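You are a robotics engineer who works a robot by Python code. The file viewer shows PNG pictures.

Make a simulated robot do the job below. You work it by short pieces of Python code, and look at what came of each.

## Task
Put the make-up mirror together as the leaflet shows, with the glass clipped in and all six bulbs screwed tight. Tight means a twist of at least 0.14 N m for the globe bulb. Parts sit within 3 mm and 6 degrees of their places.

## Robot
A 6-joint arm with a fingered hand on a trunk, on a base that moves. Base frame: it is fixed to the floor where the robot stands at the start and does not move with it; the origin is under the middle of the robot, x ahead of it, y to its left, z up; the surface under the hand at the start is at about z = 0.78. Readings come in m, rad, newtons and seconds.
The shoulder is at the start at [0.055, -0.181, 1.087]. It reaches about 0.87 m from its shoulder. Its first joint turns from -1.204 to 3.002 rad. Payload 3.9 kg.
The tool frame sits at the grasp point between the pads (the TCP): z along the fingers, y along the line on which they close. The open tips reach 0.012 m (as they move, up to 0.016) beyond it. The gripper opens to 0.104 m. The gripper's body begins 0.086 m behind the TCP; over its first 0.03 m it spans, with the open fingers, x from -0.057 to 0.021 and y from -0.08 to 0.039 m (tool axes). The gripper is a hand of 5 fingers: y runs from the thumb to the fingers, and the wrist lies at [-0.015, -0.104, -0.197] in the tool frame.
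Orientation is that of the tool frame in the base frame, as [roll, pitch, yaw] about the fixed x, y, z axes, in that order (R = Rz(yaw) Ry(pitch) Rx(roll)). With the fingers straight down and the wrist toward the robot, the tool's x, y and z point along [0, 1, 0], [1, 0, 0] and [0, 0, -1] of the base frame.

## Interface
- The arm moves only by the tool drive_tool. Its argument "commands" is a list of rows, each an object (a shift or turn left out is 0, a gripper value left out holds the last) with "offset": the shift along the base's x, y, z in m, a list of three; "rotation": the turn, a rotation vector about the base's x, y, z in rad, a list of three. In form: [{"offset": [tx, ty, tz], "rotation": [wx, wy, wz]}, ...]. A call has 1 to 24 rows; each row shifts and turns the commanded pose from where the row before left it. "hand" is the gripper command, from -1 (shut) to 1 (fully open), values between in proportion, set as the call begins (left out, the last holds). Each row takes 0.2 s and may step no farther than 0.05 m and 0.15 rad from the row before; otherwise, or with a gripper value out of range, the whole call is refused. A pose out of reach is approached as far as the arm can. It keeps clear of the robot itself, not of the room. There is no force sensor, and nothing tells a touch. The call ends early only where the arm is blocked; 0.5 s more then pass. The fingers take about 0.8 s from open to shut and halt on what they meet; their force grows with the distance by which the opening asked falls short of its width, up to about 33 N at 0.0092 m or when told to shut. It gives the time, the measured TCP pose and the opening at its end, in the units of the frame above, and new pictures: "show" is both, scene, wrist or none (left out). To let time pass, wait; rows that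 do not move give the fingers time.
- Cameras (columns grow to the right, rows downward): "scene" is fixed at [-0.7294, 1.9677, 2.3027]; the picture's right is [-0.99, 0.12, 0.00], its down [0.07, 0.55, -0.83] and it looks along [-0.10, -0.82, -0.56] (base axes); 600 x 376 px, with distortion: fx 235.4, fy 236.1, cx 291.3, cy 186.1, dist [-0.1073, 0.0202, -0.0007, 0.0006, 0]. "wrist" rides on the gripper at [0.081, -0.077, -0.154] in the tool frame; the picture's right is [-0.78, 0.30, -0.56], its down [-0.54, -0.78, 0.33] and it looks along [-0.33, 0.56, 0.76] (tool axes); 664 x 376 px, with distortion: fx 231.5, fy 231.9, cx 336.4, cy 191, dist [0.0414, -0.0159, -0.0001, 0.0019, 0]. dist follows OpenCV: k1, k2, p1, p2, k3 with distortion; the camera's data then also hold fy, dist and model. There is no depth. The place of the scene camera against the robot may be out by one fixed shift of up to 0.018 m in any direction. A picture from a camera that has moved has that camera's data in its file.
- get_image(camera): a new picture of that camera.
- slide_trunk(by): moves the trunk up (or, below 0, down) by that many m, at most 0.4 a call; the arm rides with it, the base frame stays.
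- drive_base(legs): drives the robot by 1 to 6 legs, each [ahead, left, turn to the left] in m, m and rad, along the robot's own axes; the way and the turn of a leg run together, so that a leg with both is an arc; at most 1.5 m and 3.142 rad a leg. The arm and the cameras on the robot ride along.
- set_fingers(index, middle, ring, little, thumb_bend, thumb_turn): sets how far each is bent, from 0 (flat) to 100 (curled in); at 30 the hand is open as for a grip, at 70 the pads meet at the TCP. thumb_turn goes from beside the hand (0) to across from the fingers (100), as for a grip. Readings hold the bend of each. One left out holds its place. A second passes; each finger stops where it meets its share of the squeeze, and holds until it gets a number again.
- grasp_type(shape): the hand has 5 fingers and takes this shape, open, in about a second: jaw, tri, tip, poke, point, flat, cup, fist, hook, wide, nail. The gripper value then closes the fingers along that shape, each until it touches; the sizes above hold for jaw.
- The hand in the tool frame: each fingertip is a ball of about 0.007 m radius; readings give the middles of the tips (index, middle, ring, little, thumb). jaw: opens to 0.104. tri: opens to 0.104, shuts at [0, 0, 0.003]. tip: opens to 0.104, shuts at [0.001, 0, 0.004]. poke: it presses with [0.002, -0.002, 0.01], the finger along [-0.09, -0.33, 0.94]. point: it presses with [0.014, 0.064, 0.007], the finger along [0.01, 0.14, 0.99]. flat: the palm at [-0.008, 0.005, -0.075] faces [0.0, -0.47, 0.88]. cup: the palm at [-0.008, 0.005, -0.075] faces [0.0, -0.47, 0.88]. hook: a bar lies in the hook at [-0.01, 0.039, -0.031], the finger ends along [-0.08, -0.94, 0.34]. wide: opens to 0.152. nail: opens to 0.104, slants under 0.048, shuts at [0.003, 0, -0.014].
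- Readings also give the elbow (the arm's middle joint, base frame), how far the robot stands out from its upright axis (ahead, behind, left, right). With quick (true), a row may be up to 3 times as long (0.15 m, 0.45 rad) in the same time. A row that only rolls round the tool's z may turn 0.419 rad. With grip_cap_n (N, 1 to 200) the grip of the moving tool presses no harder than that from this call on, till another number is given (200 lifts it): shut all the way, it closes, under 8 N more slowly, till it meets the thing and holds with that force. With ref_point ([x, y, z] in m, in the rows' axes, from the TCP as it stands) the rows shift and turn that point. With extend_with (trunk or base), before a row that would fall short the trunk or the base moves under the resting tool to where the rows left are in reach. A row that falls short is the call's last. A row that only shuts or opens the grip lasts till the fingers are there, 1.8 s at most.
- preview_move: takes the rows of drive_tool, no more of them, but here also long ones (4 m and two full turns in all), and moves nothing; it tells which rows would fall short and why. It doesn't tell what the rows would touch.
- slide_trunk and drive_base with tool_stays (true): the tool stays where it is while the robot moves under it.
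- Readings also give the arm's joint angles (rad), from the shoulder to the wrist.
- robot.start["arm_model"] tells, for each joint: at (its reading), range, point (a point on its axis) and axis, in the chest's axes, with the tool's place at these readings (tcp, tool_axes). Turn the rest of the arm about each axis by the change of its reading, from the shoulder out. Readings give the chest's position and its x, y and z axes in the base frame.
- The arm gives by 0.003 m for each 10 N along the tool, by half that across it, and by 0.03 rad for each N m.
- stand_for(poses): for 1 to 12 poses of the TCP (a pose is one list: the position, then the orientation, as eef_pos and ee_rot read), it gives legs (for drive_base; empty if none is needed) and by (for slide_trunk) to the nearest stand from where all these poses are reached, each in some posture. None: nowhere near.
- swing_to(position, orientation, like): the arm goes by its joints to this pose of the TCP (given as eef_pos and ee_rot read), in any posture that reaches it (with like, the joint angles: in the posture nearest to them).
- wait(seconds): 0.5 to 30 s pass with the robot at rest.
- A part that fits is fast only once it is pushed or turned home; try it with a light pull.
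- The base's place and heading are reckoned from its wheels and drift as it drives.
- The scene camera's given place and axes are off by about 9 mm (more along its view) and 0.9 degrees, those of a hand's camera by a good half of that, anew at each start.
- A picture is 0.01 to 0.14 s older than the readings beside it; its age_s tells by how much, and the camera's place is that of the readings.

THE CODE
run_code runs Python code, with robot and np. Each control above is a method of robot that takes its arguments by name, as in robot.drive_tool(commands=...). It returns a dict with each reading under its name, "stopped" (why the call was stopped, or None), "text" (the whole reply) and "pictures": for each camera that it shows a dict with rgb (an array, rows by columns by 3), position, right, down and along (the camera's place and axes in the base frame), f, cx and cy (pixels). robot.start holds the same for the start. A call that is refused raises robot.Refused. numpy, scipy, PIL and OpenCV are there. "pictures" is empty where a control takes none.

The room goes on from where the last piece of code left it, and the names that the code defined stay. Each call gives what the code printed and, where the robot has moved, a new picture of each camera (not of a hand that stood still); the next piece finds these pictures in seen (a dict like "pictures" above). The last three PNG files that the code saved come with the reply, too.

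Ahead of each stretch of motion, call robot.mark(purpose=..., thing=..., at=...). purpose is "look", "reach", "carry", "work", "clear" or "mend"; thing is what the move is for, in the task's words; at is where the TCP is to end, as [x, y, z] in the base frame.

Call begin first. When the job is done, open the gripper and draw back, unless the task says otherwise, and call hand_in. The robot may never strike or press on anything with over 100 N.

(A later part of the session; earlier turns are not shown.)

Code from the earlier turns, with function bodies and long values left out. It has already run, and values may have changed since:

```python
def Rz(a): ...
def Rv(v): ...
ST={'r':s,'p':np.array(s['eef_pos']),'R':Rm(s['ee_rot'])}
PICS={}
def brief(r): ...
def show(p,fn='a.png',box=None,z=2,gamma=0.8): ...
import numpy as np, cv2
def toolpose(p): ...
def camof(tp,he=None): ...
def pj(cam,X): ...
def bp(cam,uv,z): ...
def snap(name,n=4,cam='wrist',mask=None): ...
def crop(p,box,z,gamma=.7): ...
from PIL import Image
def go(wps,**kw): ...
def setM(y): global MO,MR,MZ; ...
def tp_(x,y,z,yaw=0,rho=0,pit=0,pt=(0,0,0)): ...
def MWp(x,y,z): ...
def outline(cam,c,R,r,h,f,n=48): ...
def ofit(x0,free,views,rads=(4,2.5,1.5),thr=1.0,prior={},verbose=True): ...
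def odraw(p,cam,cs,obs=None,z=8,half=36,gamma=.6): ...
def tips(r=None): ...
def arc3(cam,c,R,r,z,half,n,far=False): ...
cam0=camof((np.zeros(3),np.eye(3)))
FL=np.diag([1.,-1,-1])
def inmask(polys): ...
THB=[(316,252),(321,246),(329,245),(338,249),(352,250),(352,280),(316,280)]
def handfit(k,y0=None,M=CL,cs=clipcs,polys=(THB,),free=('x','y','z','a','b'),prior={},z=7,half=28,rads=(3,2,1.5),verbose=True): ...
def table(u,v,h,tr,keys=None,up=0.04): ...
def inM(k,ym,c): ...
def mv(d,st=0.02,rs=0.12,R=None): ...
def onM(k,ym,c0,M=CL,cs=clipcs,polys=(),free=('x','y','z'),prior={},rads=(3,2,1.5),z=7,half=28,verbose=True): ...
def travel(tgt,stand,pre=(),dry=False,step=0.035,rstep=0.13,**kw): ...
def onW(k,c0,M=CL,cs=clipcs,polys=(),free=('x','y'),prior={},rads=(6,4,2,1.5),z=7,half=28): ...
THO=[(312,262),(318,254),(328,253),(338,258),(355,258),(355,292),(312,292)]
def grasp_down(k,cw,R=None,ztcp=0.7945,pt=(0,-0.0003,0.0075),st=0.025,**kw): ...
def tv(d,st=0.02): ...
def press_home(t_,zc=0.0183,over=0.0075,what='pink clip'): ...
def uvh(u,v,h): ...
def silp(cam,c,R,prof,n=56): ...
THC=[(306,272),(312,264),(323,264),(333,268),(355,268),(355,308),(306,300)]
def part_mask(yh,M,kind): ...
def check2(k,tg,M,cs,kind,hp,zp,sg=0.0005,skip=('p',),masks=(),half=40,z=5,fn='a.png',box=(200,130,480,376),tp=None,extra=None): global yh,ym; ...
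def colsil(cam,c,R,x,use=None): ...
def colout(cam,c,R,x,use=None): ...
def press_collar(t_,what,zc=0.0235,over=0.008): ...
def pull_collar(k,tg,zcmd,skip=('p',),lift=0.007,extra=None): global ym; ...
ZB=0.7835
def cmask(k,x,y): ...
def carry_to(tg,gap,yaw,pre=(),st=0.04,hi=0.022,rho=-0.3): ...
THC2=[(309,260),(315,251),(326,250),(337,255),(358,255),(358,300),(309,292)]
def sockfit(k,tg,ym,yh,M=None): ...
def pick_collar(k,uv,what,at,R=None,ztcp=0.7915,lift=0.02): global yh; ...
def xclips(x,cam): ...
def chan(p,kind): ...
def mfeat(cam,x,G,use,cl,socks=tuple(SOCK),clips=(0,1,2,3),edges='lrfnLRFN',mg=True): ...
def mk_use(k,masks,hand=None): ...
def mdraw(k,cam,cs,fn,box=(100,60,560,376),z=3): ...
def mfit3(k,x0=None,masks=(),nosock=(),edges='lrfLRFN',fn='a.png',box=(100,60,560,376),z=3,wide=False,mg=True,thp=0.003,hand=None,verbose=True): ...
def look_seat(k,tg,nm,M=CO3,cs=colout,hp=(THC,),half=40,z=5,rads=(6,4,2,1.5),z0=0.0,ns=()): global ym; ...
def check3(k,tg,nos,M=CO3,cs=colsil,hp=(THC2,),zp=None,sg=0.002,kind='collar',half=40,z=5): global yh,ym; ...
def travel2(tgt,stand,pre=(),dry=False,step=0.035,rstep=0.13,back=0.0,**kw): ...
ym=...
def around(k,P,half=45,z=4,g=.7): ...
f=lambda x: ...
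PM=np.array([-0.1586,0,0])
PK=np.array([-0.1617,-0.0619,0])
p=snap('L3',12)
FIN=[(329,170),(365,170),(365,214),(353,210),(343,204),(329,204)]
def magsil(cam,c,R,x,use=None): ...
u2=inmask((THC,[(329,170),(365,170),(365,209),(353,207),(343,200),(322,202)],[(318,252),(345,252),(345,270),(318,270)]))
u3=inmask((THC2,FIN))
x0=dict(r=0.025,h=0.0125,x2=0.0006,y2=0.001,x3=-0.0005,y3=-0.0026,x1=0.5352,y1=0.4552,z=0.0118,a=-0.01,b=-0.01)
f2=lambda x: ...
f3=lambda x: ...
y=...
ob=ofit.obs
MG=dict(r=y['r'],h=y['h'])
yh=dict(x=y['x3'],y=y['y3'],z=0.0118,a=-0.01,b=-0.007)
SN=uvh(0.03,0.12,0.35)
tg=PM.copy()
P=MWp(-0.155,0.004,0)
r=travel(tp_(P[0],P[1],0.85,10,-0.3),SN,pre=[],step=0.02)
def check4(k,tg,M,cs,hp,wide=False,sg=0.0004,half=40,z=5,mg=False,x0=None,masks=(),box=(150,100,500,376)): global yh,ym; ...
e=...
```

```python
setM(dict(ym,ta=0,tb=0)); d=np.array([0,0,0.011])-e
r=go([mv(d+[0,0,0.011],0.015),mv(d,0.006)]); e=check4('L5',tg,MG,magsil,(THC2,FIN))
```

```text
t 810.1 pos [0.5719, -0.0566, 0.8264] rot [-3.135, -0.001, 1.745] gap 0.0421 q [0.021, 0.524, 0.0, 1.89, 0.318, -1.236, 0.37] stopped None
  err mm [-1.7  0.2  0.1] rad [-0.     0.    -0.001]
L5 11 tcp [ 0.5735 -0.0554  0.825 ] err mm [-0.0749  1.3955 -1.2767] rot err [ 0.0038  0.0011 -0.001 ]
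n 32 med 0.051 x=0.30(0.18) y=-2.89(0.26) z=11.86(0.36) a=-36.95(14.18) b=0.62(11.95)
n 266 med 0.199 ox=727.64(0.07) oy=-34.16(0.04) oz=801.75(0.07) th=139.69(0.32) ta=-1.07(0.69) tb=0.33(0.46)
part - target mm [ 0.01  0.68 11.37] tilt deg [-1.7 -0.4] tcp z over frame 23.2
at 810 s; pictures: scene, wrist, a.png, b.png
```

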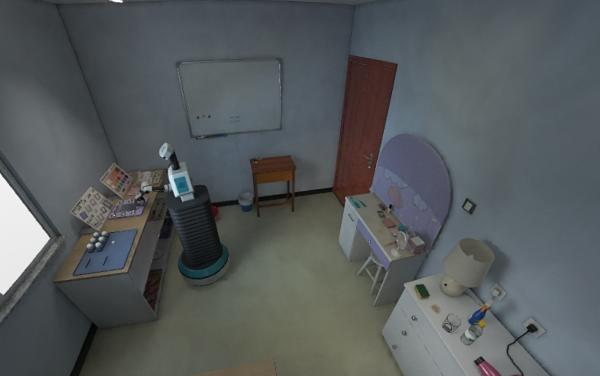

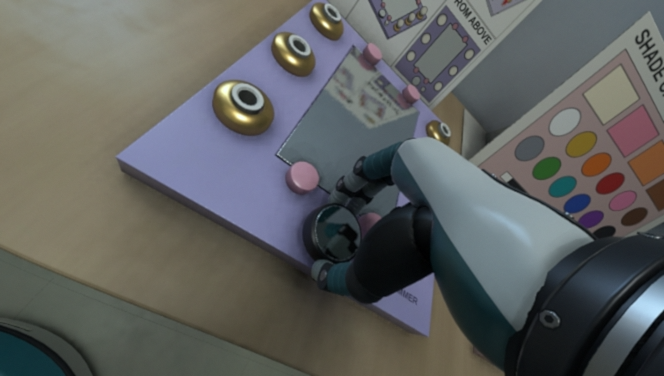

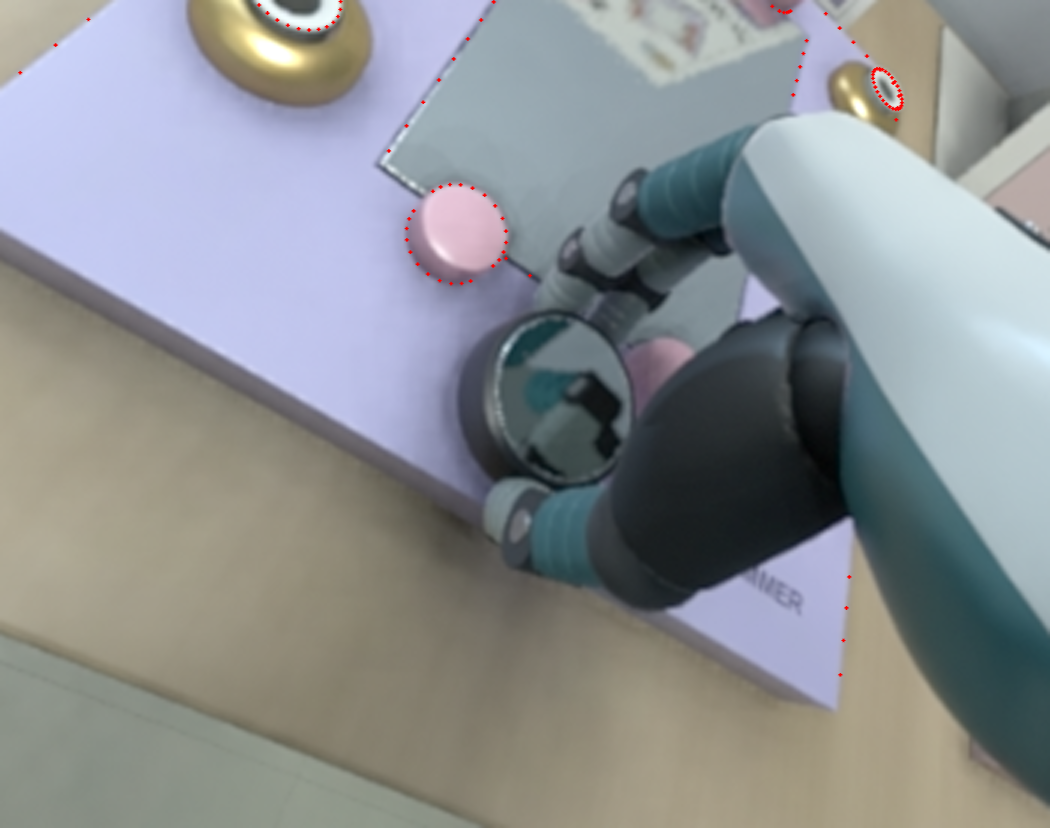

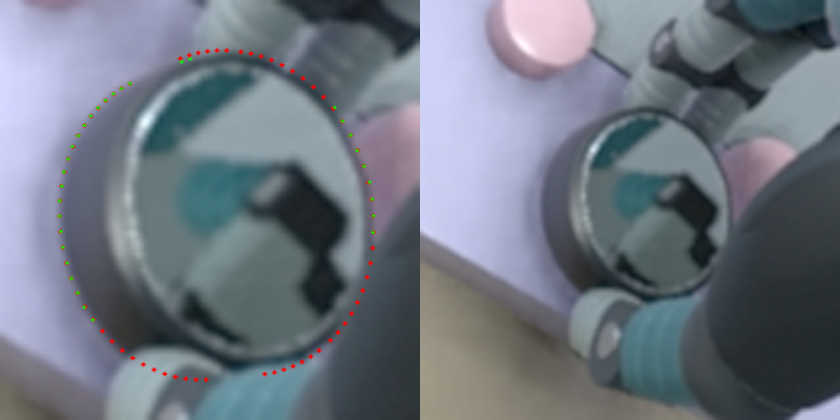

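```python
r=go([mv([-e[0],-e[1],-0.002],0.003),mv([-e[0],-e[1],-0.0102],0.0021)]); tips(); e=check4('L6',tg,MG,magsil,(THC2,FIN),sg=0.001)
```

```text
t 811.4 pos [0.574, -0.0565, 0.8158] rot [-3.135, -0.003, 1.745] gap 0.0417 q [0.019, 0.513, 0.0, 1.864, 0.311, -1.21, 0.36] stopped None
  err mm [ 0.4  1.  -0.3] rad [ 0.002  0.    -0.001]
tips [[8.8, 24.4, 4.3], [-10.1, 26.0, 4.1], [-0.2, -33.3, 2.6]] z [0.8114 0.8115 0.8134]
L6 11 tcp [ 0.5742 -0.0562  0.8154] err mm [ 0.5916  1.2581 -0.71  ] rot err [ 0.0056  0.0036 -0.0019]
n 30 med 0.112 x=1.03(0.34) y=-3.28(0.49) z=10.98(0.73) a=-62.06(17.89) b=30.31(16.11)
n 246 med 0.204 ox=728.08(0.08) oy=-34.49(0.04) oz=801.76(0.07) th=138.75(0.37) ta=-1.30(0.70) tb=2.09(0.45)
part - target mm [-0.19  0.75  2.35] tilt deg [-3.1 -2.3] tcp z over frame 13.3
at 811 s; pictures: scene, wrist, a.png, b.png
```

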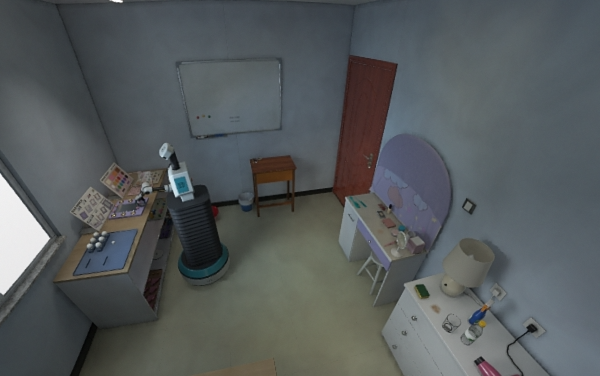

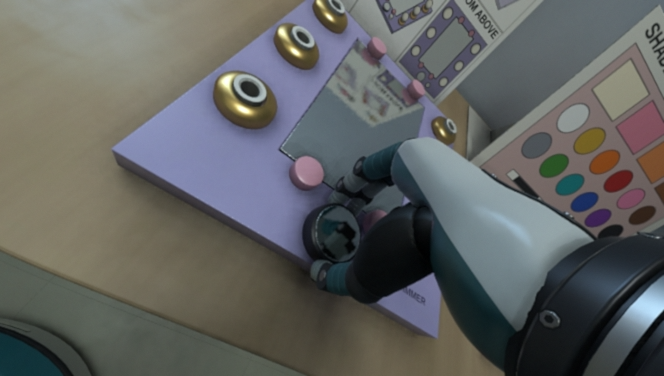

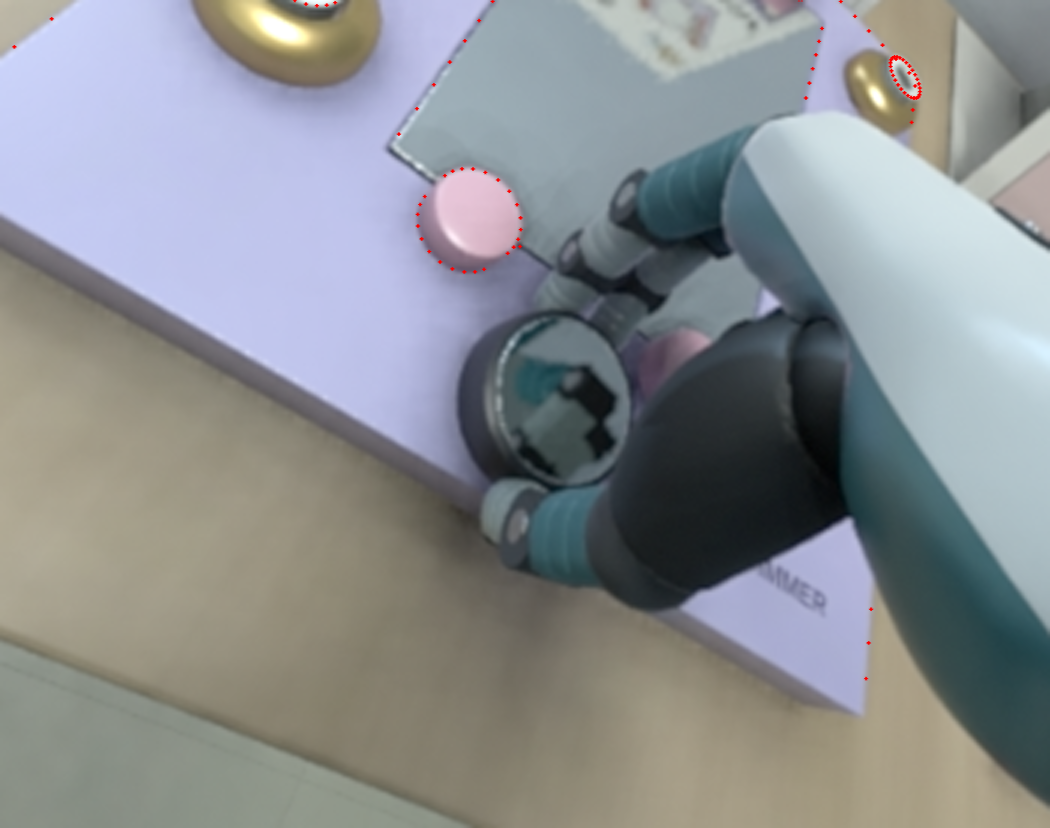

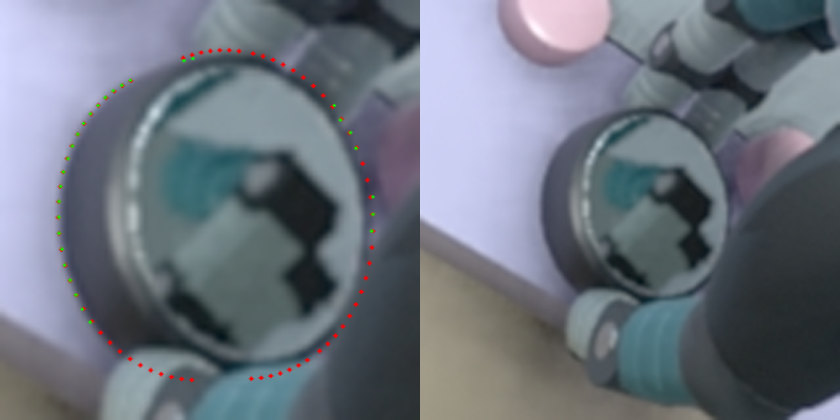

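```python
r=go([mv([0,0,-0.001],0.002)],quiet=True)
back=ST['R']@[yh['x'],yh['y'],0]; back[2]=0
r=go([(ST['p'],ST['R']),(ST['p']+[0,0,0.001],ST['R']),(ST['p']+0.3*back+[0,0,0.008],ST['R'],0.008),(ST['p']+back+[0,0,0.021],ST['R'],0.013)],hand=0.12,grip_cap_n=30)
p=snap('L7',10); ym=mfit3('L7',mg=False,fn=None)
y=onM('L7',ym,tg,MG,magsil,(THC,),free=('x','y','z'),rads=(3,2,1.5),half=40,z=8,prior={'x':(0,0.0005),'y':(0,0.0005)}); t_=inM('L7',ym,[0,0,0])[0]-tg; print((t_*1000).round(1))
Image.fromarray(np.hstack([onM.im,crop(p,(265,170,393,298),5,.6)])).save('a.png')
```

```text
t 813.9 pos [0.5685, -0.0573, 0.8351] rot [-3.136, -0.002, 1.744] gap 0.0599 q [0.012, 0.546, 0.0, 1.923, 0.33, -1.257, 0.391] stopped None
  err mm [-1.7 -0.3 -1. ] rad [ 0.001 -0.001 -0.002]
L7 11 tcp [ 0.5693 -0.056   0.8349] err mm [-0.9218  1.0178 -1.159 ] rot err [ 0.0038  0.0009 -0.001 ]
n 267 med 0.171 ox=726.67(0.08) oy=-34.03(0.04) oz=802.23(0.07) th=140.14(0.34) ta=-1.99(0.73) tb=0.56(0.48)
n 65 med 0.117 x=-1.60(0.14) y=0.92(0.11) z=1.08(0.27)
[-0.3  0.2 32.6]
at 814 s; pictures: scene, wrist, a.png
```

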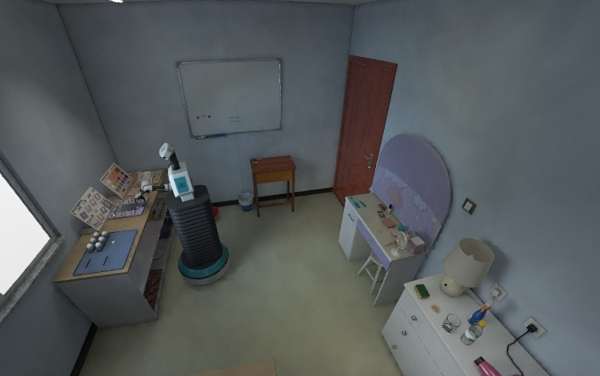

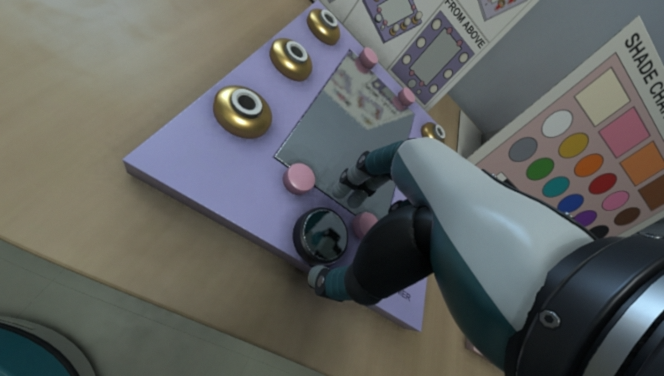

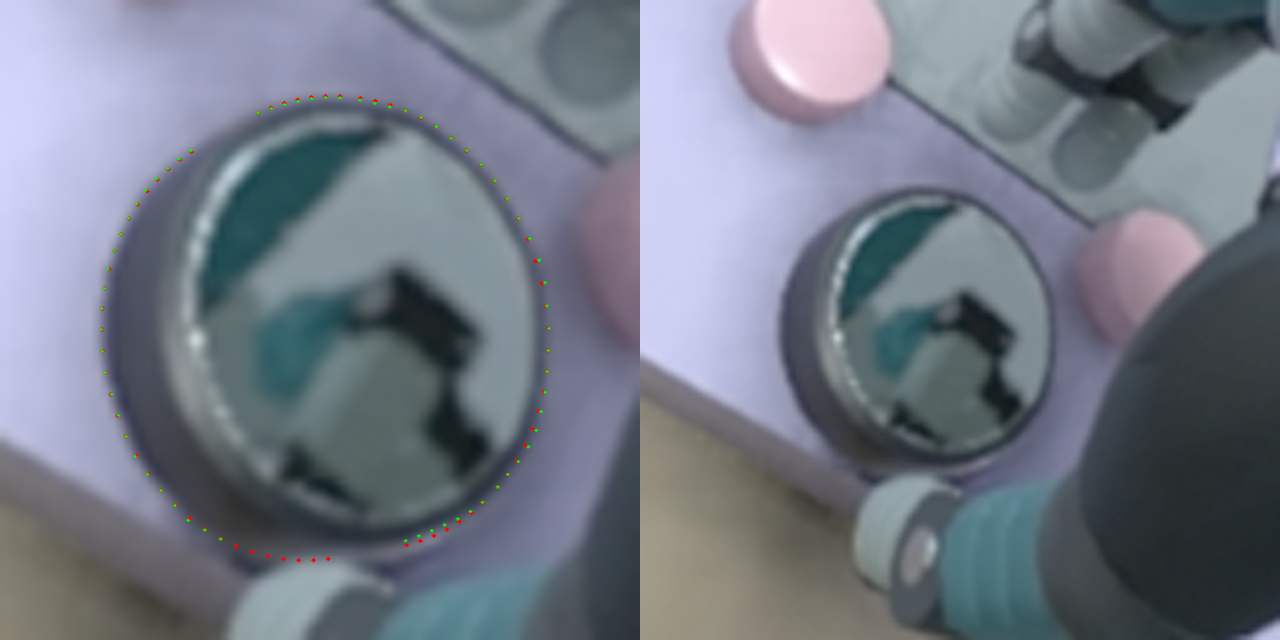

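```python
r=press_home(t_-np.array([-0.0005,0.0004,0]),zc=0.0263,over=0.0075,what='magnifier'); tips(); brief(r)
p=snap('L8',6); ym=mfit3('L8',mg=False,fn=None); print('tcp',((inM('L8',ym,[0,0,0])[0]-tg)*1000).round(1)); show(p,'a.png',box=(250,150,410,310),z=5)
```

```text
press: give mm 8.1 None
tips [[8.9, -0.3, 4.0], [-9.9, 0.5, 2.4], [0.1, -0.7, 1.1]] z [0.8254 0.827  0.8283]
t 817.6 pos [0.5707, -0.0575, 0.8294] rot [3.134, 0.001, 1.745] gap 0.0002 q [0.012, 0.527, 0.0, 1.902, 0.311, -1.227, 0.377] stopped None
L8 6 tcp [ 0.5723 -0.0522  0.8297] err mm [2.3211 4.6262 7.3962] rot err [ 0.0055 -0.0123 -0.0015]
n 271 med 0.199 ox=728.28(0.08) oy=-32.37(0.04) oz=803.77(0.07) th=137.71(0.33) ta=-2.46(0.68) tb=-0.53(0.45)
tcp [ 1.4  1.7 26. ]
at 822 s; pictures: scene, wrist, a.png
```

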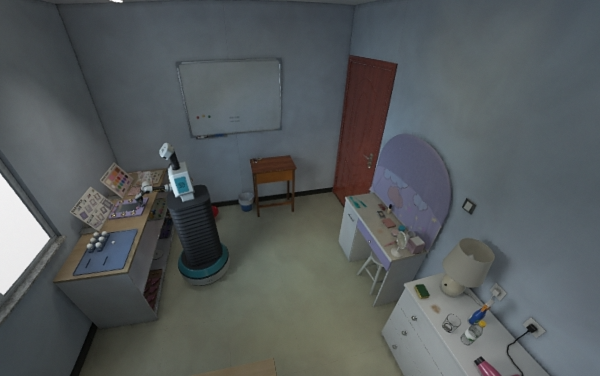

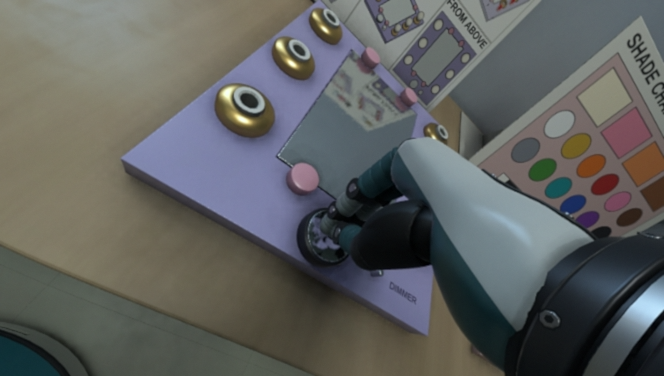

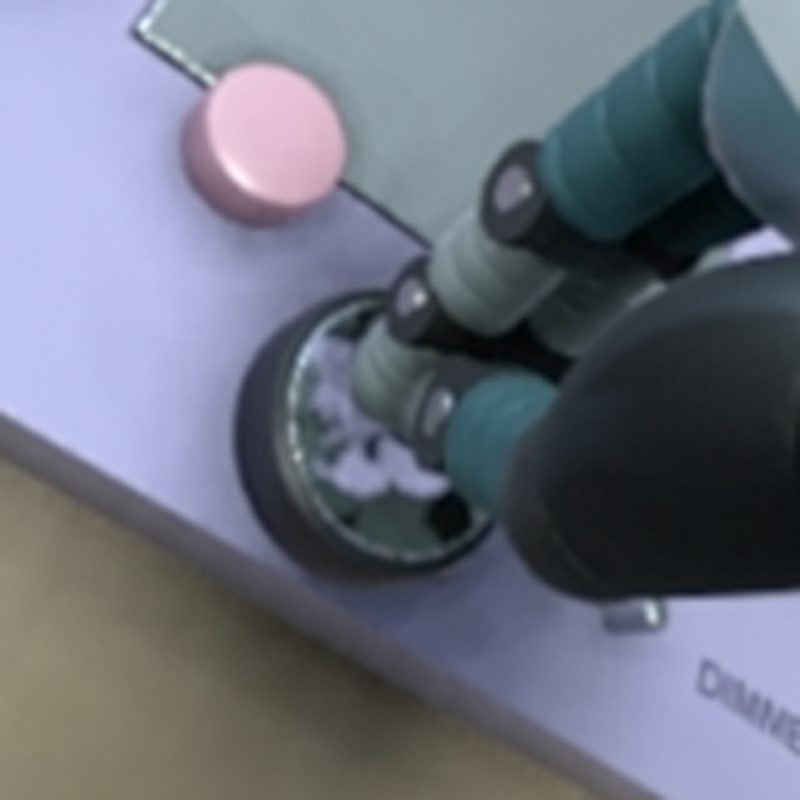

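```python
robot.mark(purpose='work',thing='magnifier (light pull to try it)',at=[round(float(v),3) for v in MWp(*PM)+[0,0,0.014]])
zc=0.0263; over=0.0075
r=go([mv([0,0,over+0.004],0.006)],quiet=True)
r=go([mv([0,0,0.001]),mv([0,0,0.0012]),mv([0,0,0.001]),mv([0,0,0.0135-zc-0.004],0.006)],hand=0.12,quiet=True)
r=robot.drive_tool(commands=[{'offset':[0,0,0]}]*2,hand=-1,grip_cap_n=5); ST['r']=r; tips(); pa=snap('L9a',4)
r=go([mv([0,0,0.006],0.003)],quiet=True); tips()
p=snap('L9',8)
for k in ('L9a','L9'):
    ym=mfit3(k,mg=False,fn=None); y=onM(k,ym,tg+[-0.0008,0.0004,0],MG,magsil,(THC2,FIN),free=('z',),rads=(5,3,2),half=40,z=5); print('tcp',((inM(k,ym,[0,0,0])[0]-tg)*1000).round(1))
Image.fromarray(np.hstack([crop(pa,(265,170,395,300),4,.6),crop(p,(265,170,395,300),4,.6),cv2.resize(onM.im,(520,520))])).save('a.png')
```

```text
tips [[9.1, 29.4, 4.7], [-9.1, 28.8, 4.0], [0.4, -30.4, 3.1]] z [0.8128 0.8134 0.8147]
L9a 5 tcp [ 0.5688 -0.0552  0.8153] err mm [-1.2238  1.6492 -1.6862] rot err [ 0.0041  0.0019 -0.0021]
tips [[8.9, 26.4, 3.5], [-9.0, 26.4, 3.3], [0.2, -26.3, 2.3]] z [0.8195 0.8197 0.8209]
L9 9 tcp [ 0.5711 -0.055   0.8231] err mm [1.0694 1.8484 0.0953] rot err [ 0.0044 -0.0015 -0.0027]
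n 246 med 0.187 ox=726.23(0.08) oy=-33.92(0.04) oz=801.70(0.08) th=138.68(0.35) ta=-1.91(0.74) tb=1.72(0.45)
n 33 med 0.156 z=-0.50(0.13)
tcp [-0.3  0.7 13.3]
n 261 med 0.194 ox=727.99(0.08) oy=-34.06(0.04) oz=801.78(0.07) th=137.96(0.34) ta=-1.24(0.71) tb=0.11(0.45)
n 50 med 0.296 z=0.10(0.16)
tcp [ 0.3  0.9 21.3]
at 827 s; pictures: scene, wrist, a.png
```

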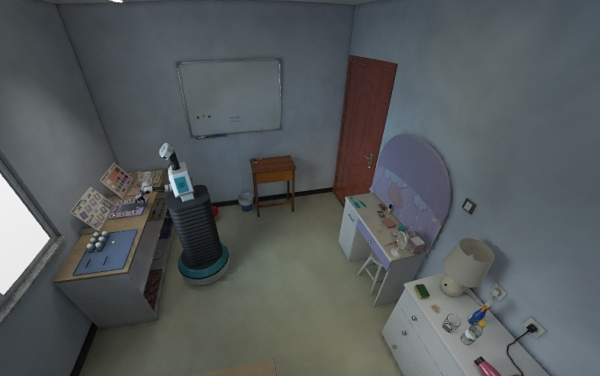

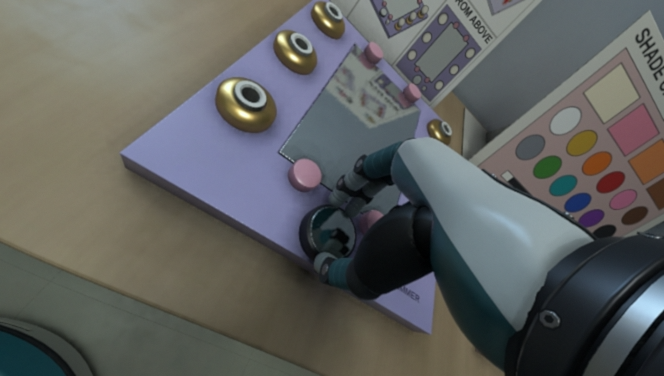

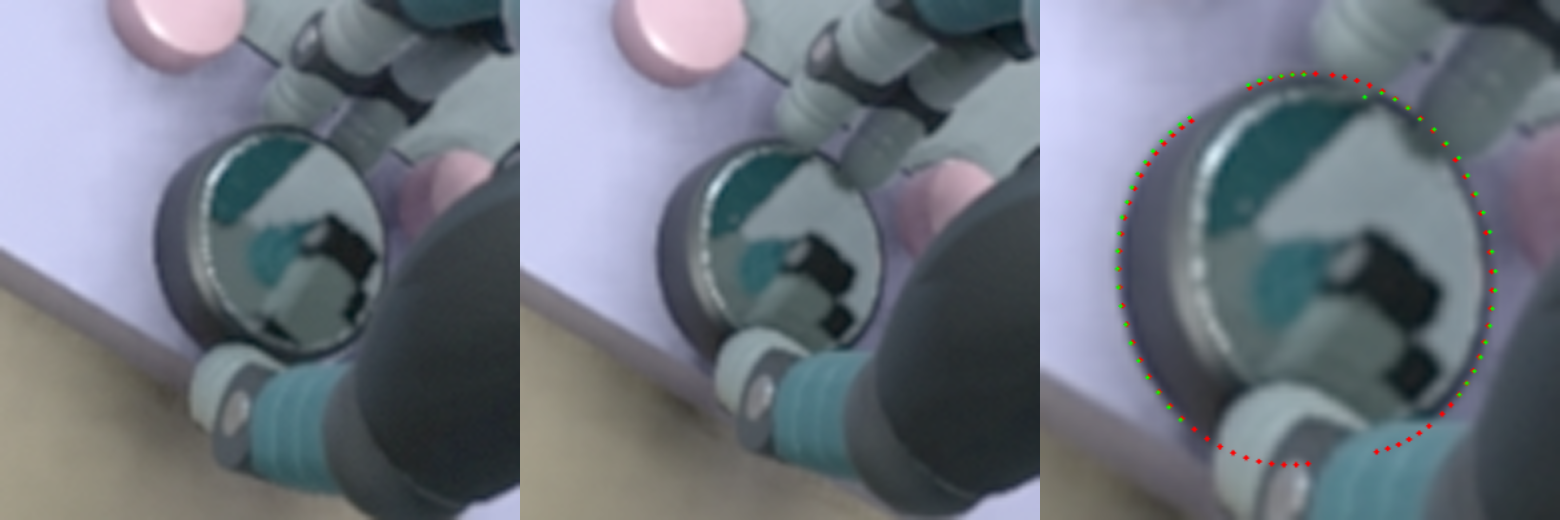

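```python
setM(dict(ym,ta=0,tb=0))
ck=bp(camof(toolpose(PICS['L1'])),[(363,205)],ZB+0.010)[0]; print(ck)
robot.mark(purpose='clear',thing='magnifier',at=[round(float(v),3) for v in ST['p']+[0,0,0.02]])
r=go([mv([0,0,0.003],0.003),mv([0,0,0.02],0.017)],hand=-0.2,grip_cap_n=30,quiet=True)
robot.mark(purpose='reach',thing='white knob',at=[round(float(ck[0]),3),round(float(ck[1]),3),0.793])
TK=uvh(0.07,0.37,0.85); table(0.07,0.37,0.85,0.15,keys=['knob'])
r=travel(tp_(ck[0]-0.008,ck[1]-0.003,0.852,72,-0.4),TK,dry=True)
```

```text
[0.6265 0.449  0.7935]
(0.07, 0.37, 0.85, 0.15) knob[-50..120]
arm to [ 0.567 -0.093  0.852] yaw 43.3 margin 0.59 hand path x [0.57 0.59 0.6  0.62 0.63 0.63 0.63 0.63 0.62] base u max 0.065
NOT MOVED
at 828 s; pictures: scene, wrist
```

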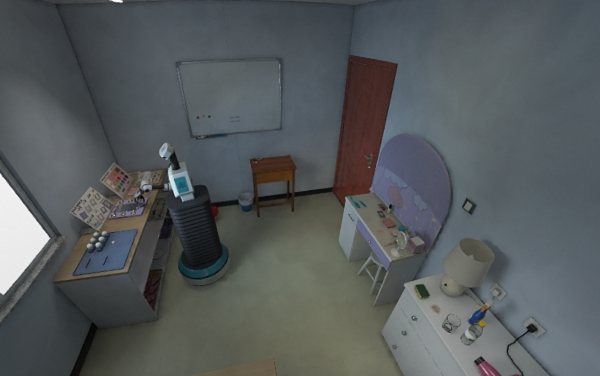

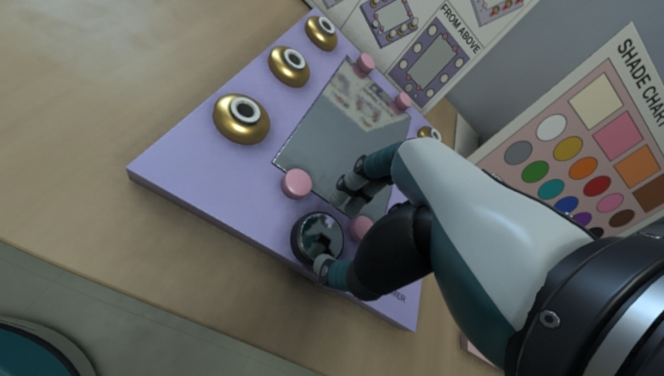

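```python
TK=uvh(0.07,0.36,0.75); table(0.07,0.36,0.75,0.15,keys=['knob'])
r=travel(tp_(ck[0]-0.003,ck[1]-0.005,0.852,102,-0.4),TK,rstep=0.14)
if r: p=snap('M1',6); show(p,'a.png')
```

```text
(0.07, 0.36, 0.75, 0.15) knob[-60..120]
arm to [ 0.593 -0.031  0.852] yaw 79.0 margin 0.47 hand path x [0.59 0.61 0.62 0.63 0.63 0.63 0.63 0.63 0.62] base u max 0.064
t 832.9 pos [0.6224, 0.426, 0.8505] rot [-3.135, -0.003, -2.947] gap 0.0417 q [0.379, 0.646, 0.0, 1.55, 1.173, -1.538, -0.939] stopped None
[0.0217, 0.3575, 0.758] 
M1 7 tcp [0.6216 0.4249 0.8506] err mm [-0.8217 -1.1404  0.1172] rot err [-0.0043  0.0033 -0.0026]
at 833 s; pictures: scene, wrist, a.png
```

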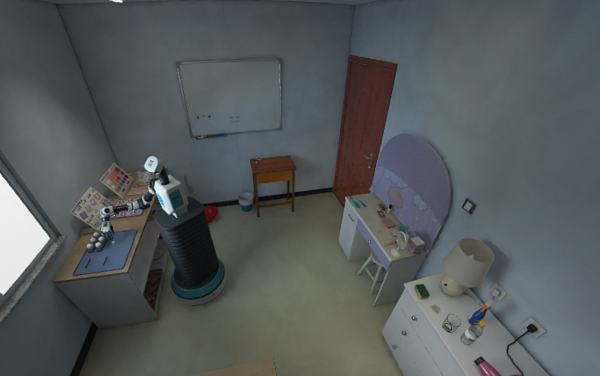

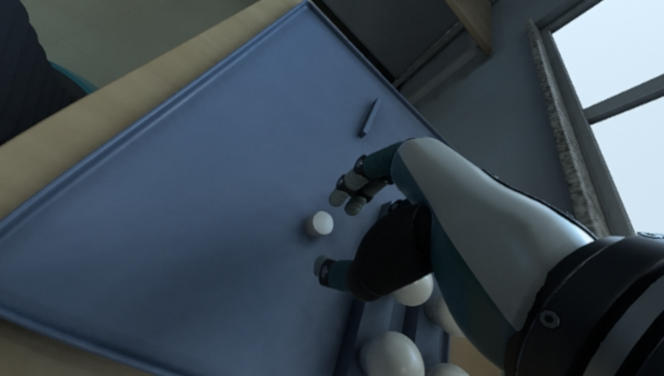

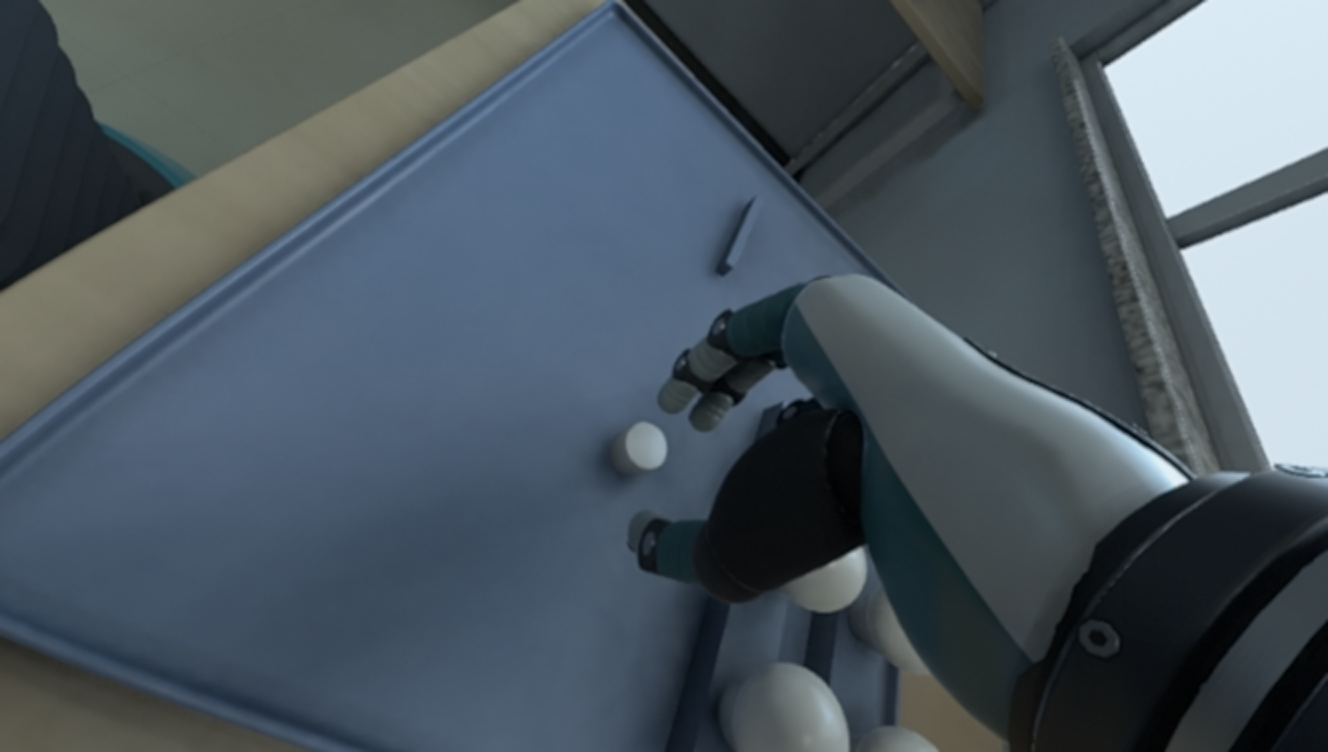

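```python
KB=dict(r=0.0121,h=0.0183,f=0.0006)
def knsil(cam,c,R,x,use=None):
    X,T,N=outline(cam,c+R[:,2]*x['h']/2,R,x['r'],x['h'],x['f'],40); return [(X,N,'neutral',use)]
def kncs(cam,c,R,x,use=None):
    X2,N2=arc3(cam,c,R,x['r']-0.0002,x['h']-0.0002,1.0,12); return knsil(cam,c,R,x,use)+[(X2,N2,'lum',use)]
cam=camof(toolpose(PICS['M1']))
cw=onW('M1',bp(cam,[(320,224)],ZB+0.009)[0]-[0,0,0.009],M=KB,cs=kncs,polys=(THO,),half=24,z=9,rads=(3,2,1.5)); print(cw); im1=onM.im
r=grasp_down('M1',cw,R=tp_(0,0,0,101,-0.4)[1],ztcp=0.7925,pt=(0,0.0003,0.012)); tips()
p=snap('M2',10); use=inmask((THO,)); x0=dict(KB,x=0,y=0.0005,z=0.0118)
f=lambda x:(cam0,kncs(cam0,np.array([x['x'],x['y'],x['z']]),Rv([-0.005,-0.005,0])@FL,x,use))
y=ofit(x0,['x','y','r','h'],[(p,f)],rads=(4,2.5,1.5)); Image.fromarray(np.hstack([im1,cv2.resize(odraw(p,*f(y),ofit.obs[0],z=9,half=30),im1.shape[:2])])).save('a.png')
```

```text
n 60 med 0.278 x=-1.21(0.09) y=-1.23(0.09)
[0.6238 0.4481 0.7835]
t 834.3 pos [0.6254, 0.4503, 0.7955] rot [-3.136, -0.002, -2.947] gap 0.0417 q [0.428, 0.511, 0.0, 1.365, 1.045, -1.482, -1.073] stopped None
  err mm [0.7 1.2 3.1] rad [0.001 0.002 0.003]
tips [[9.2, 26.3, 4.0], [-9.5, 28.1, 4.1], [0.7, -29.6, 3.3]] z [0.7914 0.7912 0.7924]
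M2 11 tcp [0.623  0.4486 0.796 ] err mm [-1.6759 -0.4576  3.6343] rot err [0.0013 0.0052 0.0005]
n 60 med 0.257 x=-0.74(0.14) y=-0.44(0.12) r=12.53(0.09) h=18.67(0.25)
at 834 s; pictures: scene, wrist, a.png
```

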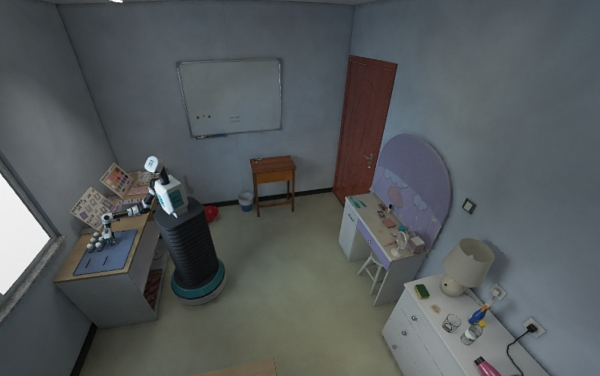

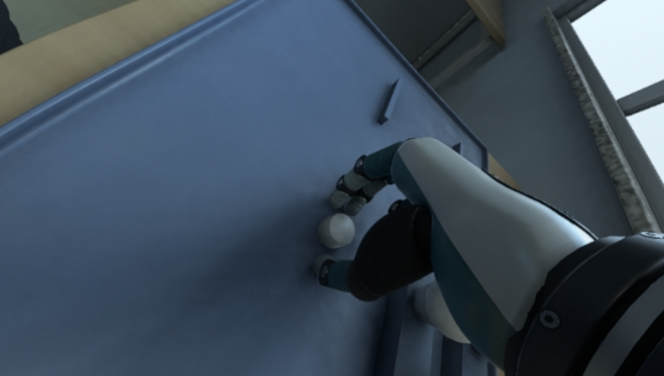

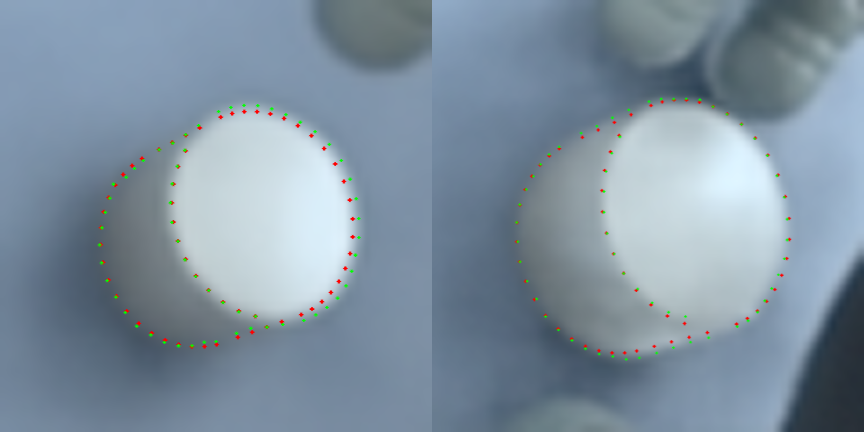

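```python
KB=dict(r=0.0125,h=0.0187,f=0.0006)
r=go([tv([-0.0005,0,0])]*3,hand=-1,grip_cap_n=5,quiet=True); tips()
robot.mark(purpose='carry',thing='white knob',at=[round(float(v),3) for v in MWp(*PK)+[0,0,0.012]])
r=go([mv([0,0,0.006],0.006),mv([0,0,0.03],0.012)]); tips()
p=snap('M3',12); yh=handfit('M3',dict(x=-0.0005,y=-0.002,z=0.0118,a=-0.01,b=-0.01),M=KB,cs=kncs,polys=(THB,),prior={'z':(0.0118,0.0005),'a':(0,0.05),'b':(0,0.05)},half=30,z=12); Image.fromarray(handfit.im).save('a.png')
```

```text
tips [[8.1, 15.7, 3.7], [-9.3, 16.0, 3.2], [-0.2, -19.2, 2.6]] z [0.7914 0.7919 0.7927]
t 837.3 pos [0.6279, 0.4502, 0.8248] rot [-3.134, -0.001, -2.948] gap 0.0197 q [0.436, 0.541, 0.0, 1.435, 1.066, -1.529, -1.009] stopped None
  err mm [2.7 1.  2.4] rad [-0.001  0.001  0.002]
tips [[8.6, 16.0, 2.9], [-8.0, 15.5, 4.4], [-0.2, -19.2, 2.6]] z [0.8218 0.8203 0.8223]
M3 13 tcp [0.6256 0.4486 0.8246] err mm [ 0.4179 -0.515   2.2016] rot err [-0.0026  0.0065  0.0028]
n 46 med 0.165 x=-1.22(0.28) y=-0.77(0.39) z=13.57(0.56) a=0.89(12.59) b=-10.82(10.21)
at 837 s; pictures: scene, wrist, a.png
```

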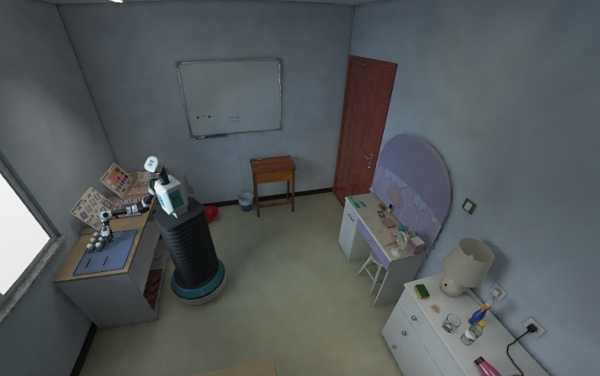

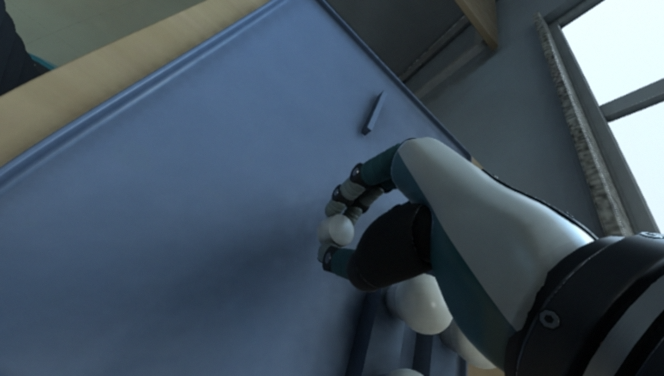

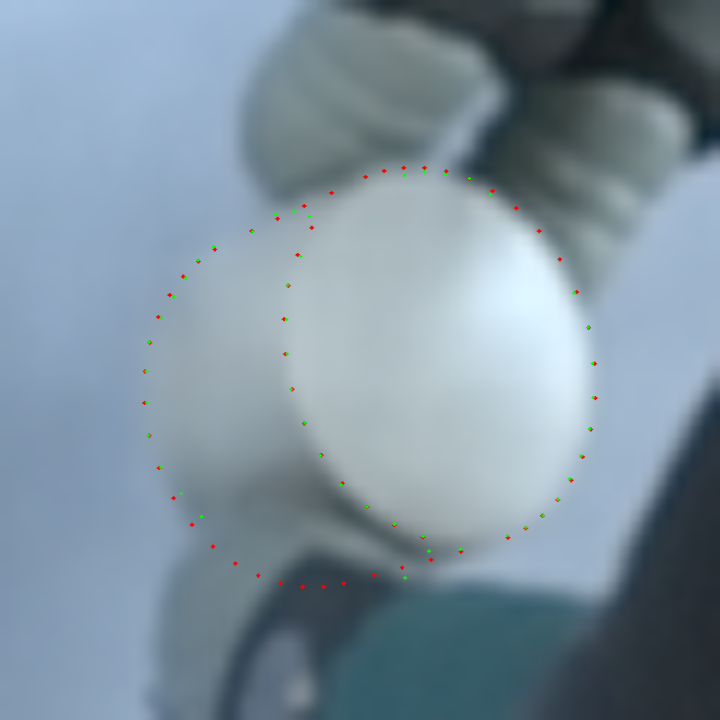

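```python
use=inmask((THB,)); f=lambda x:(cam0,kncs(cam0,np.array([x['x'],x['y'],x['z']]),Rv([x['a'],x['b'],0])@FL,x,use))
y=ofit(dict(KB,x=-0.0004,y=-0.0015,z=0.0120,a=0,b=-0.01),['x','y','r','h','a','b'],[(PICS['M3'],f)],rads=(2.5,1.5),prior={'a':(0,0.02),'b':(-0.005,0.02),'h':(0.0185,0.0003)})
KB=dict(r=y['r'],h=y['h'],f=0.0006); yh={q:y[q] for q in 'xyzab'}
SN=uvh(0.03,0.12,0.35); tg=PK.copy(); P=MWp(-0.162,-0.058,0)
r=travel(tp_(P[0],P[1],0.852,88,-0.3),SN,pre=[],step=0.02)
if r: tips(); e=check4('M4',tg,KB,kncs,(THB,),wide=True,half=30)
```

```text
n 46 med 0.105 x=-0.42(0.13) y=-1.35(0.19) r=12.24(0.07) h=18.49(0.24) a=-12.81(12.77) b=-5.69(8.51)
arm to [0.63  0.343 0.852] yaw -250.1 margin 0.47 hand path x [0.63 0.63 0.63 0.63 0.62 0.62 0.61 0.59 0.58] base u max 0.06
t 841.8 pos [0.5791, -0.1053, 0.8541] rot [-3.134, 0.001, 3.117] gap 0.0197 q [0.278, 0.874, 0.0, 1.503, 1.452, -1.524, -1.164] stopped None
[0.021, 0.1277, 0.392] 
tips [[8.4, 14.8, 4.2], [-8.0, 15.5, 4.4], [-0.2, -19.2, 2.6]] z [0.8498 0.8496 0.8516]
M4 11 tcp [ 0.5776 -0.1058  0.8524] err mm [-1.5474 -0.4678 -1.695 ] rot err [ 0.0004  0.0035 -0.0015]
n 47 med 0.196 x=0.27(0.19) y=-1.12(0.23) z=12.07(0.35) a=-19.72(9.69) b=15.62(9.18)
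n 130 med 0.152 ox=724.82(0.11) oy=-35.72(0.06) oz=802.27(0.14) th=136.72(0.53) ta=1.40(1.15) tb=-1.19(1.09)
part - target mm [ 5.82 11.49 38.35] tilt deg [ 1.  -0.8] tcp z over frame 50.4
at 842 s; pictures: scene, wrist, a.png, b.png
```

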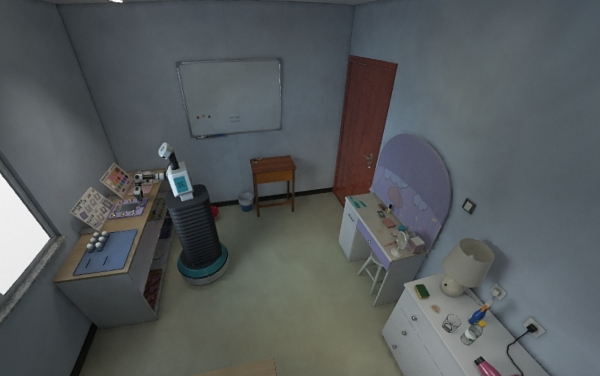

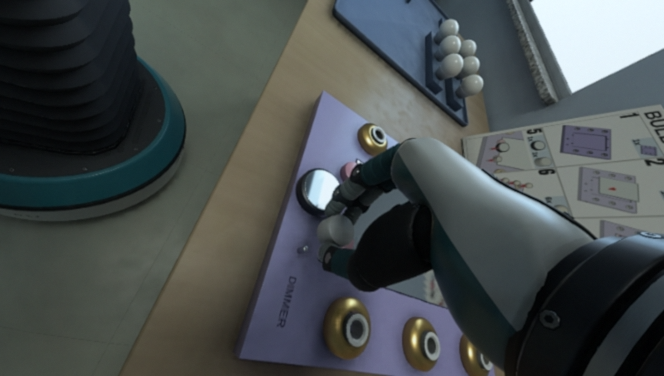

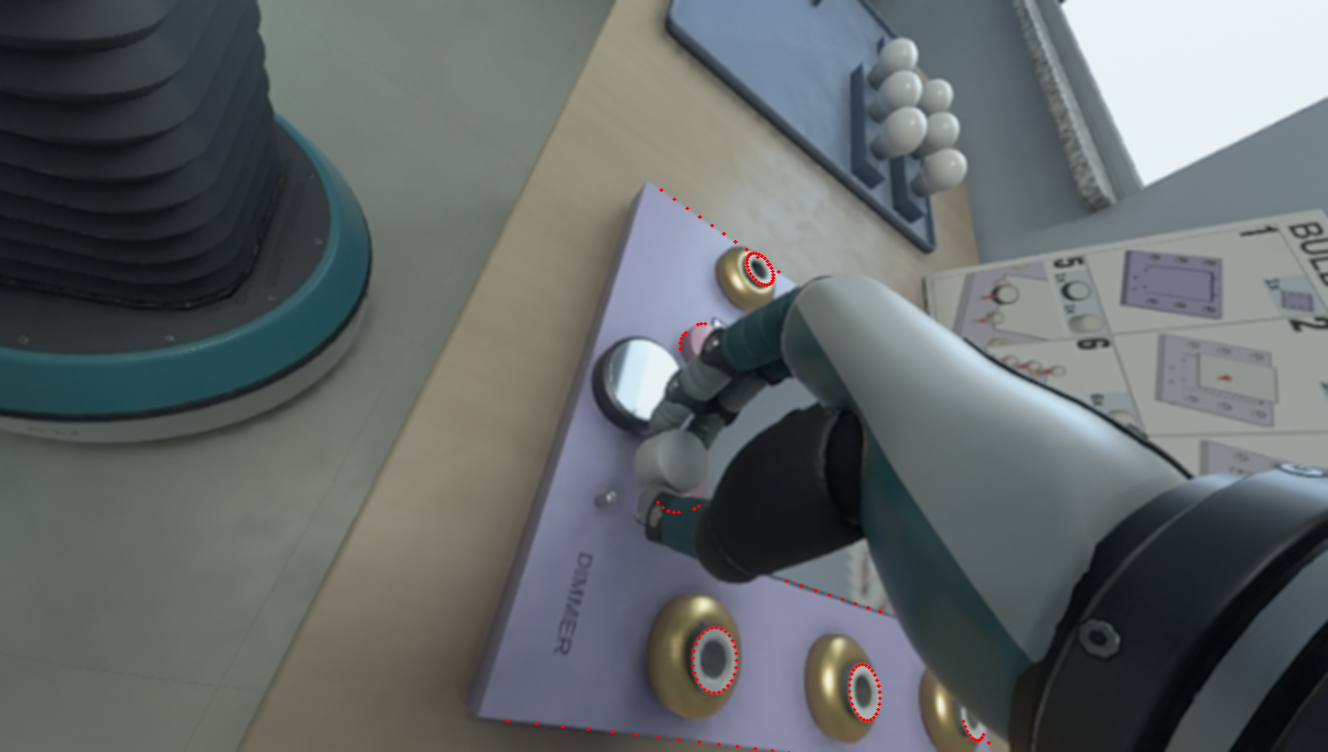

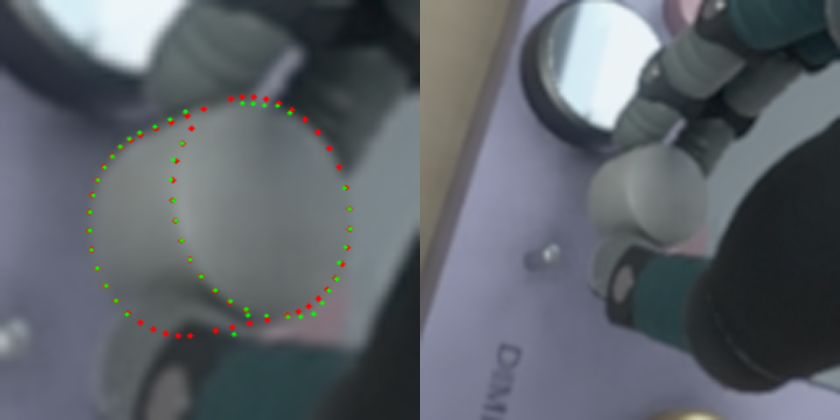

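```python
setM(dict(ym,ta=0,tb=0))
def pegview(k,y,c,r_,h):
    cam=camof(toolpose(PICS[k])); Rm_=Rv([y['ta'],y['tb'],0])@Rz(y['th']); o=np.array([y['ox'],y['oy'],y['oz']])
    ph=np.linspace(0,2*np.pi,16,endpoint=False); X=np.vstack([np.c_[c[0]+r_*np.cos(ph),c[1]+r_*np.sin(ph),np.full(16,z)] for z in (0,h)]); uv=pj(cam,X@Rm_.T+o); m=uv.mean(0).round().astype(int)
    a=crop(PICS[k],(m[0]-12,m[1]-12,m[0]+12,m[1]+12),20,.7).copy()
    for q in uv: cv2.circle(a,tuple(((q-m+12+.5)*20).astype(int)),2,(255,0,0),-1)
    return a
Image.fromarray(pegview('M4',ym,PK,0.003,0.0118)).save('c.png')
yh=dict(yh,x=-0.0001,y=-0.00125,a=-0.015,b=0.0)
cur,Rr=inM('M4',ym,[yh['x'],yh['y'],yh['z']]); d=tg+[0,0,0.0158]-cur; print(d)
r=go([mv(d+[0,0,0.010],0.02),mv(d,0.006)]); e=check4('M5',tg,KB,kncs,(THB,),half=30,box=(150,60,520,376))
```

```text
[-0.0062 -0.0113 -0.0226]
t 842.6 pos [0.5749, -0.1158, 0.8299] rot [-3.134, 0.001, 3.117] gap 0.0197 q [0.253, 0.867, 0.0, 1.449, 1.45, -1.496, -1.23] stopped None
  err mm [ 0.4  1.5 -1.6] rad [0. 0. 0.]
M5 11 tcp [ 0.5731 -0.1168  0.8303] err mm [-1.4002  0.5085 -1.2772] rot err [-0.0012  0.0049 -0.0016]
n 46 med 0.418 x=0.32(0.21) y=-1.78(0.32) z=11.50(0.43) a=-14.96(12.40) b=21.29(10.05)
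n 114 med 0.139 ox=724.32(0.10) oy=-34.46(0.06) oz=802.66(0.19) th=137.42(0.60) ta=0.43(1.13) tb=-0.47(1.56)
part - target mm [ 0.   -0.77 16.23] tilt deg [ 1.4 -0.6] tcp z over frame 27.7
at 843 s; pictures: scene, wrist, c.png, a.png, b.png
```

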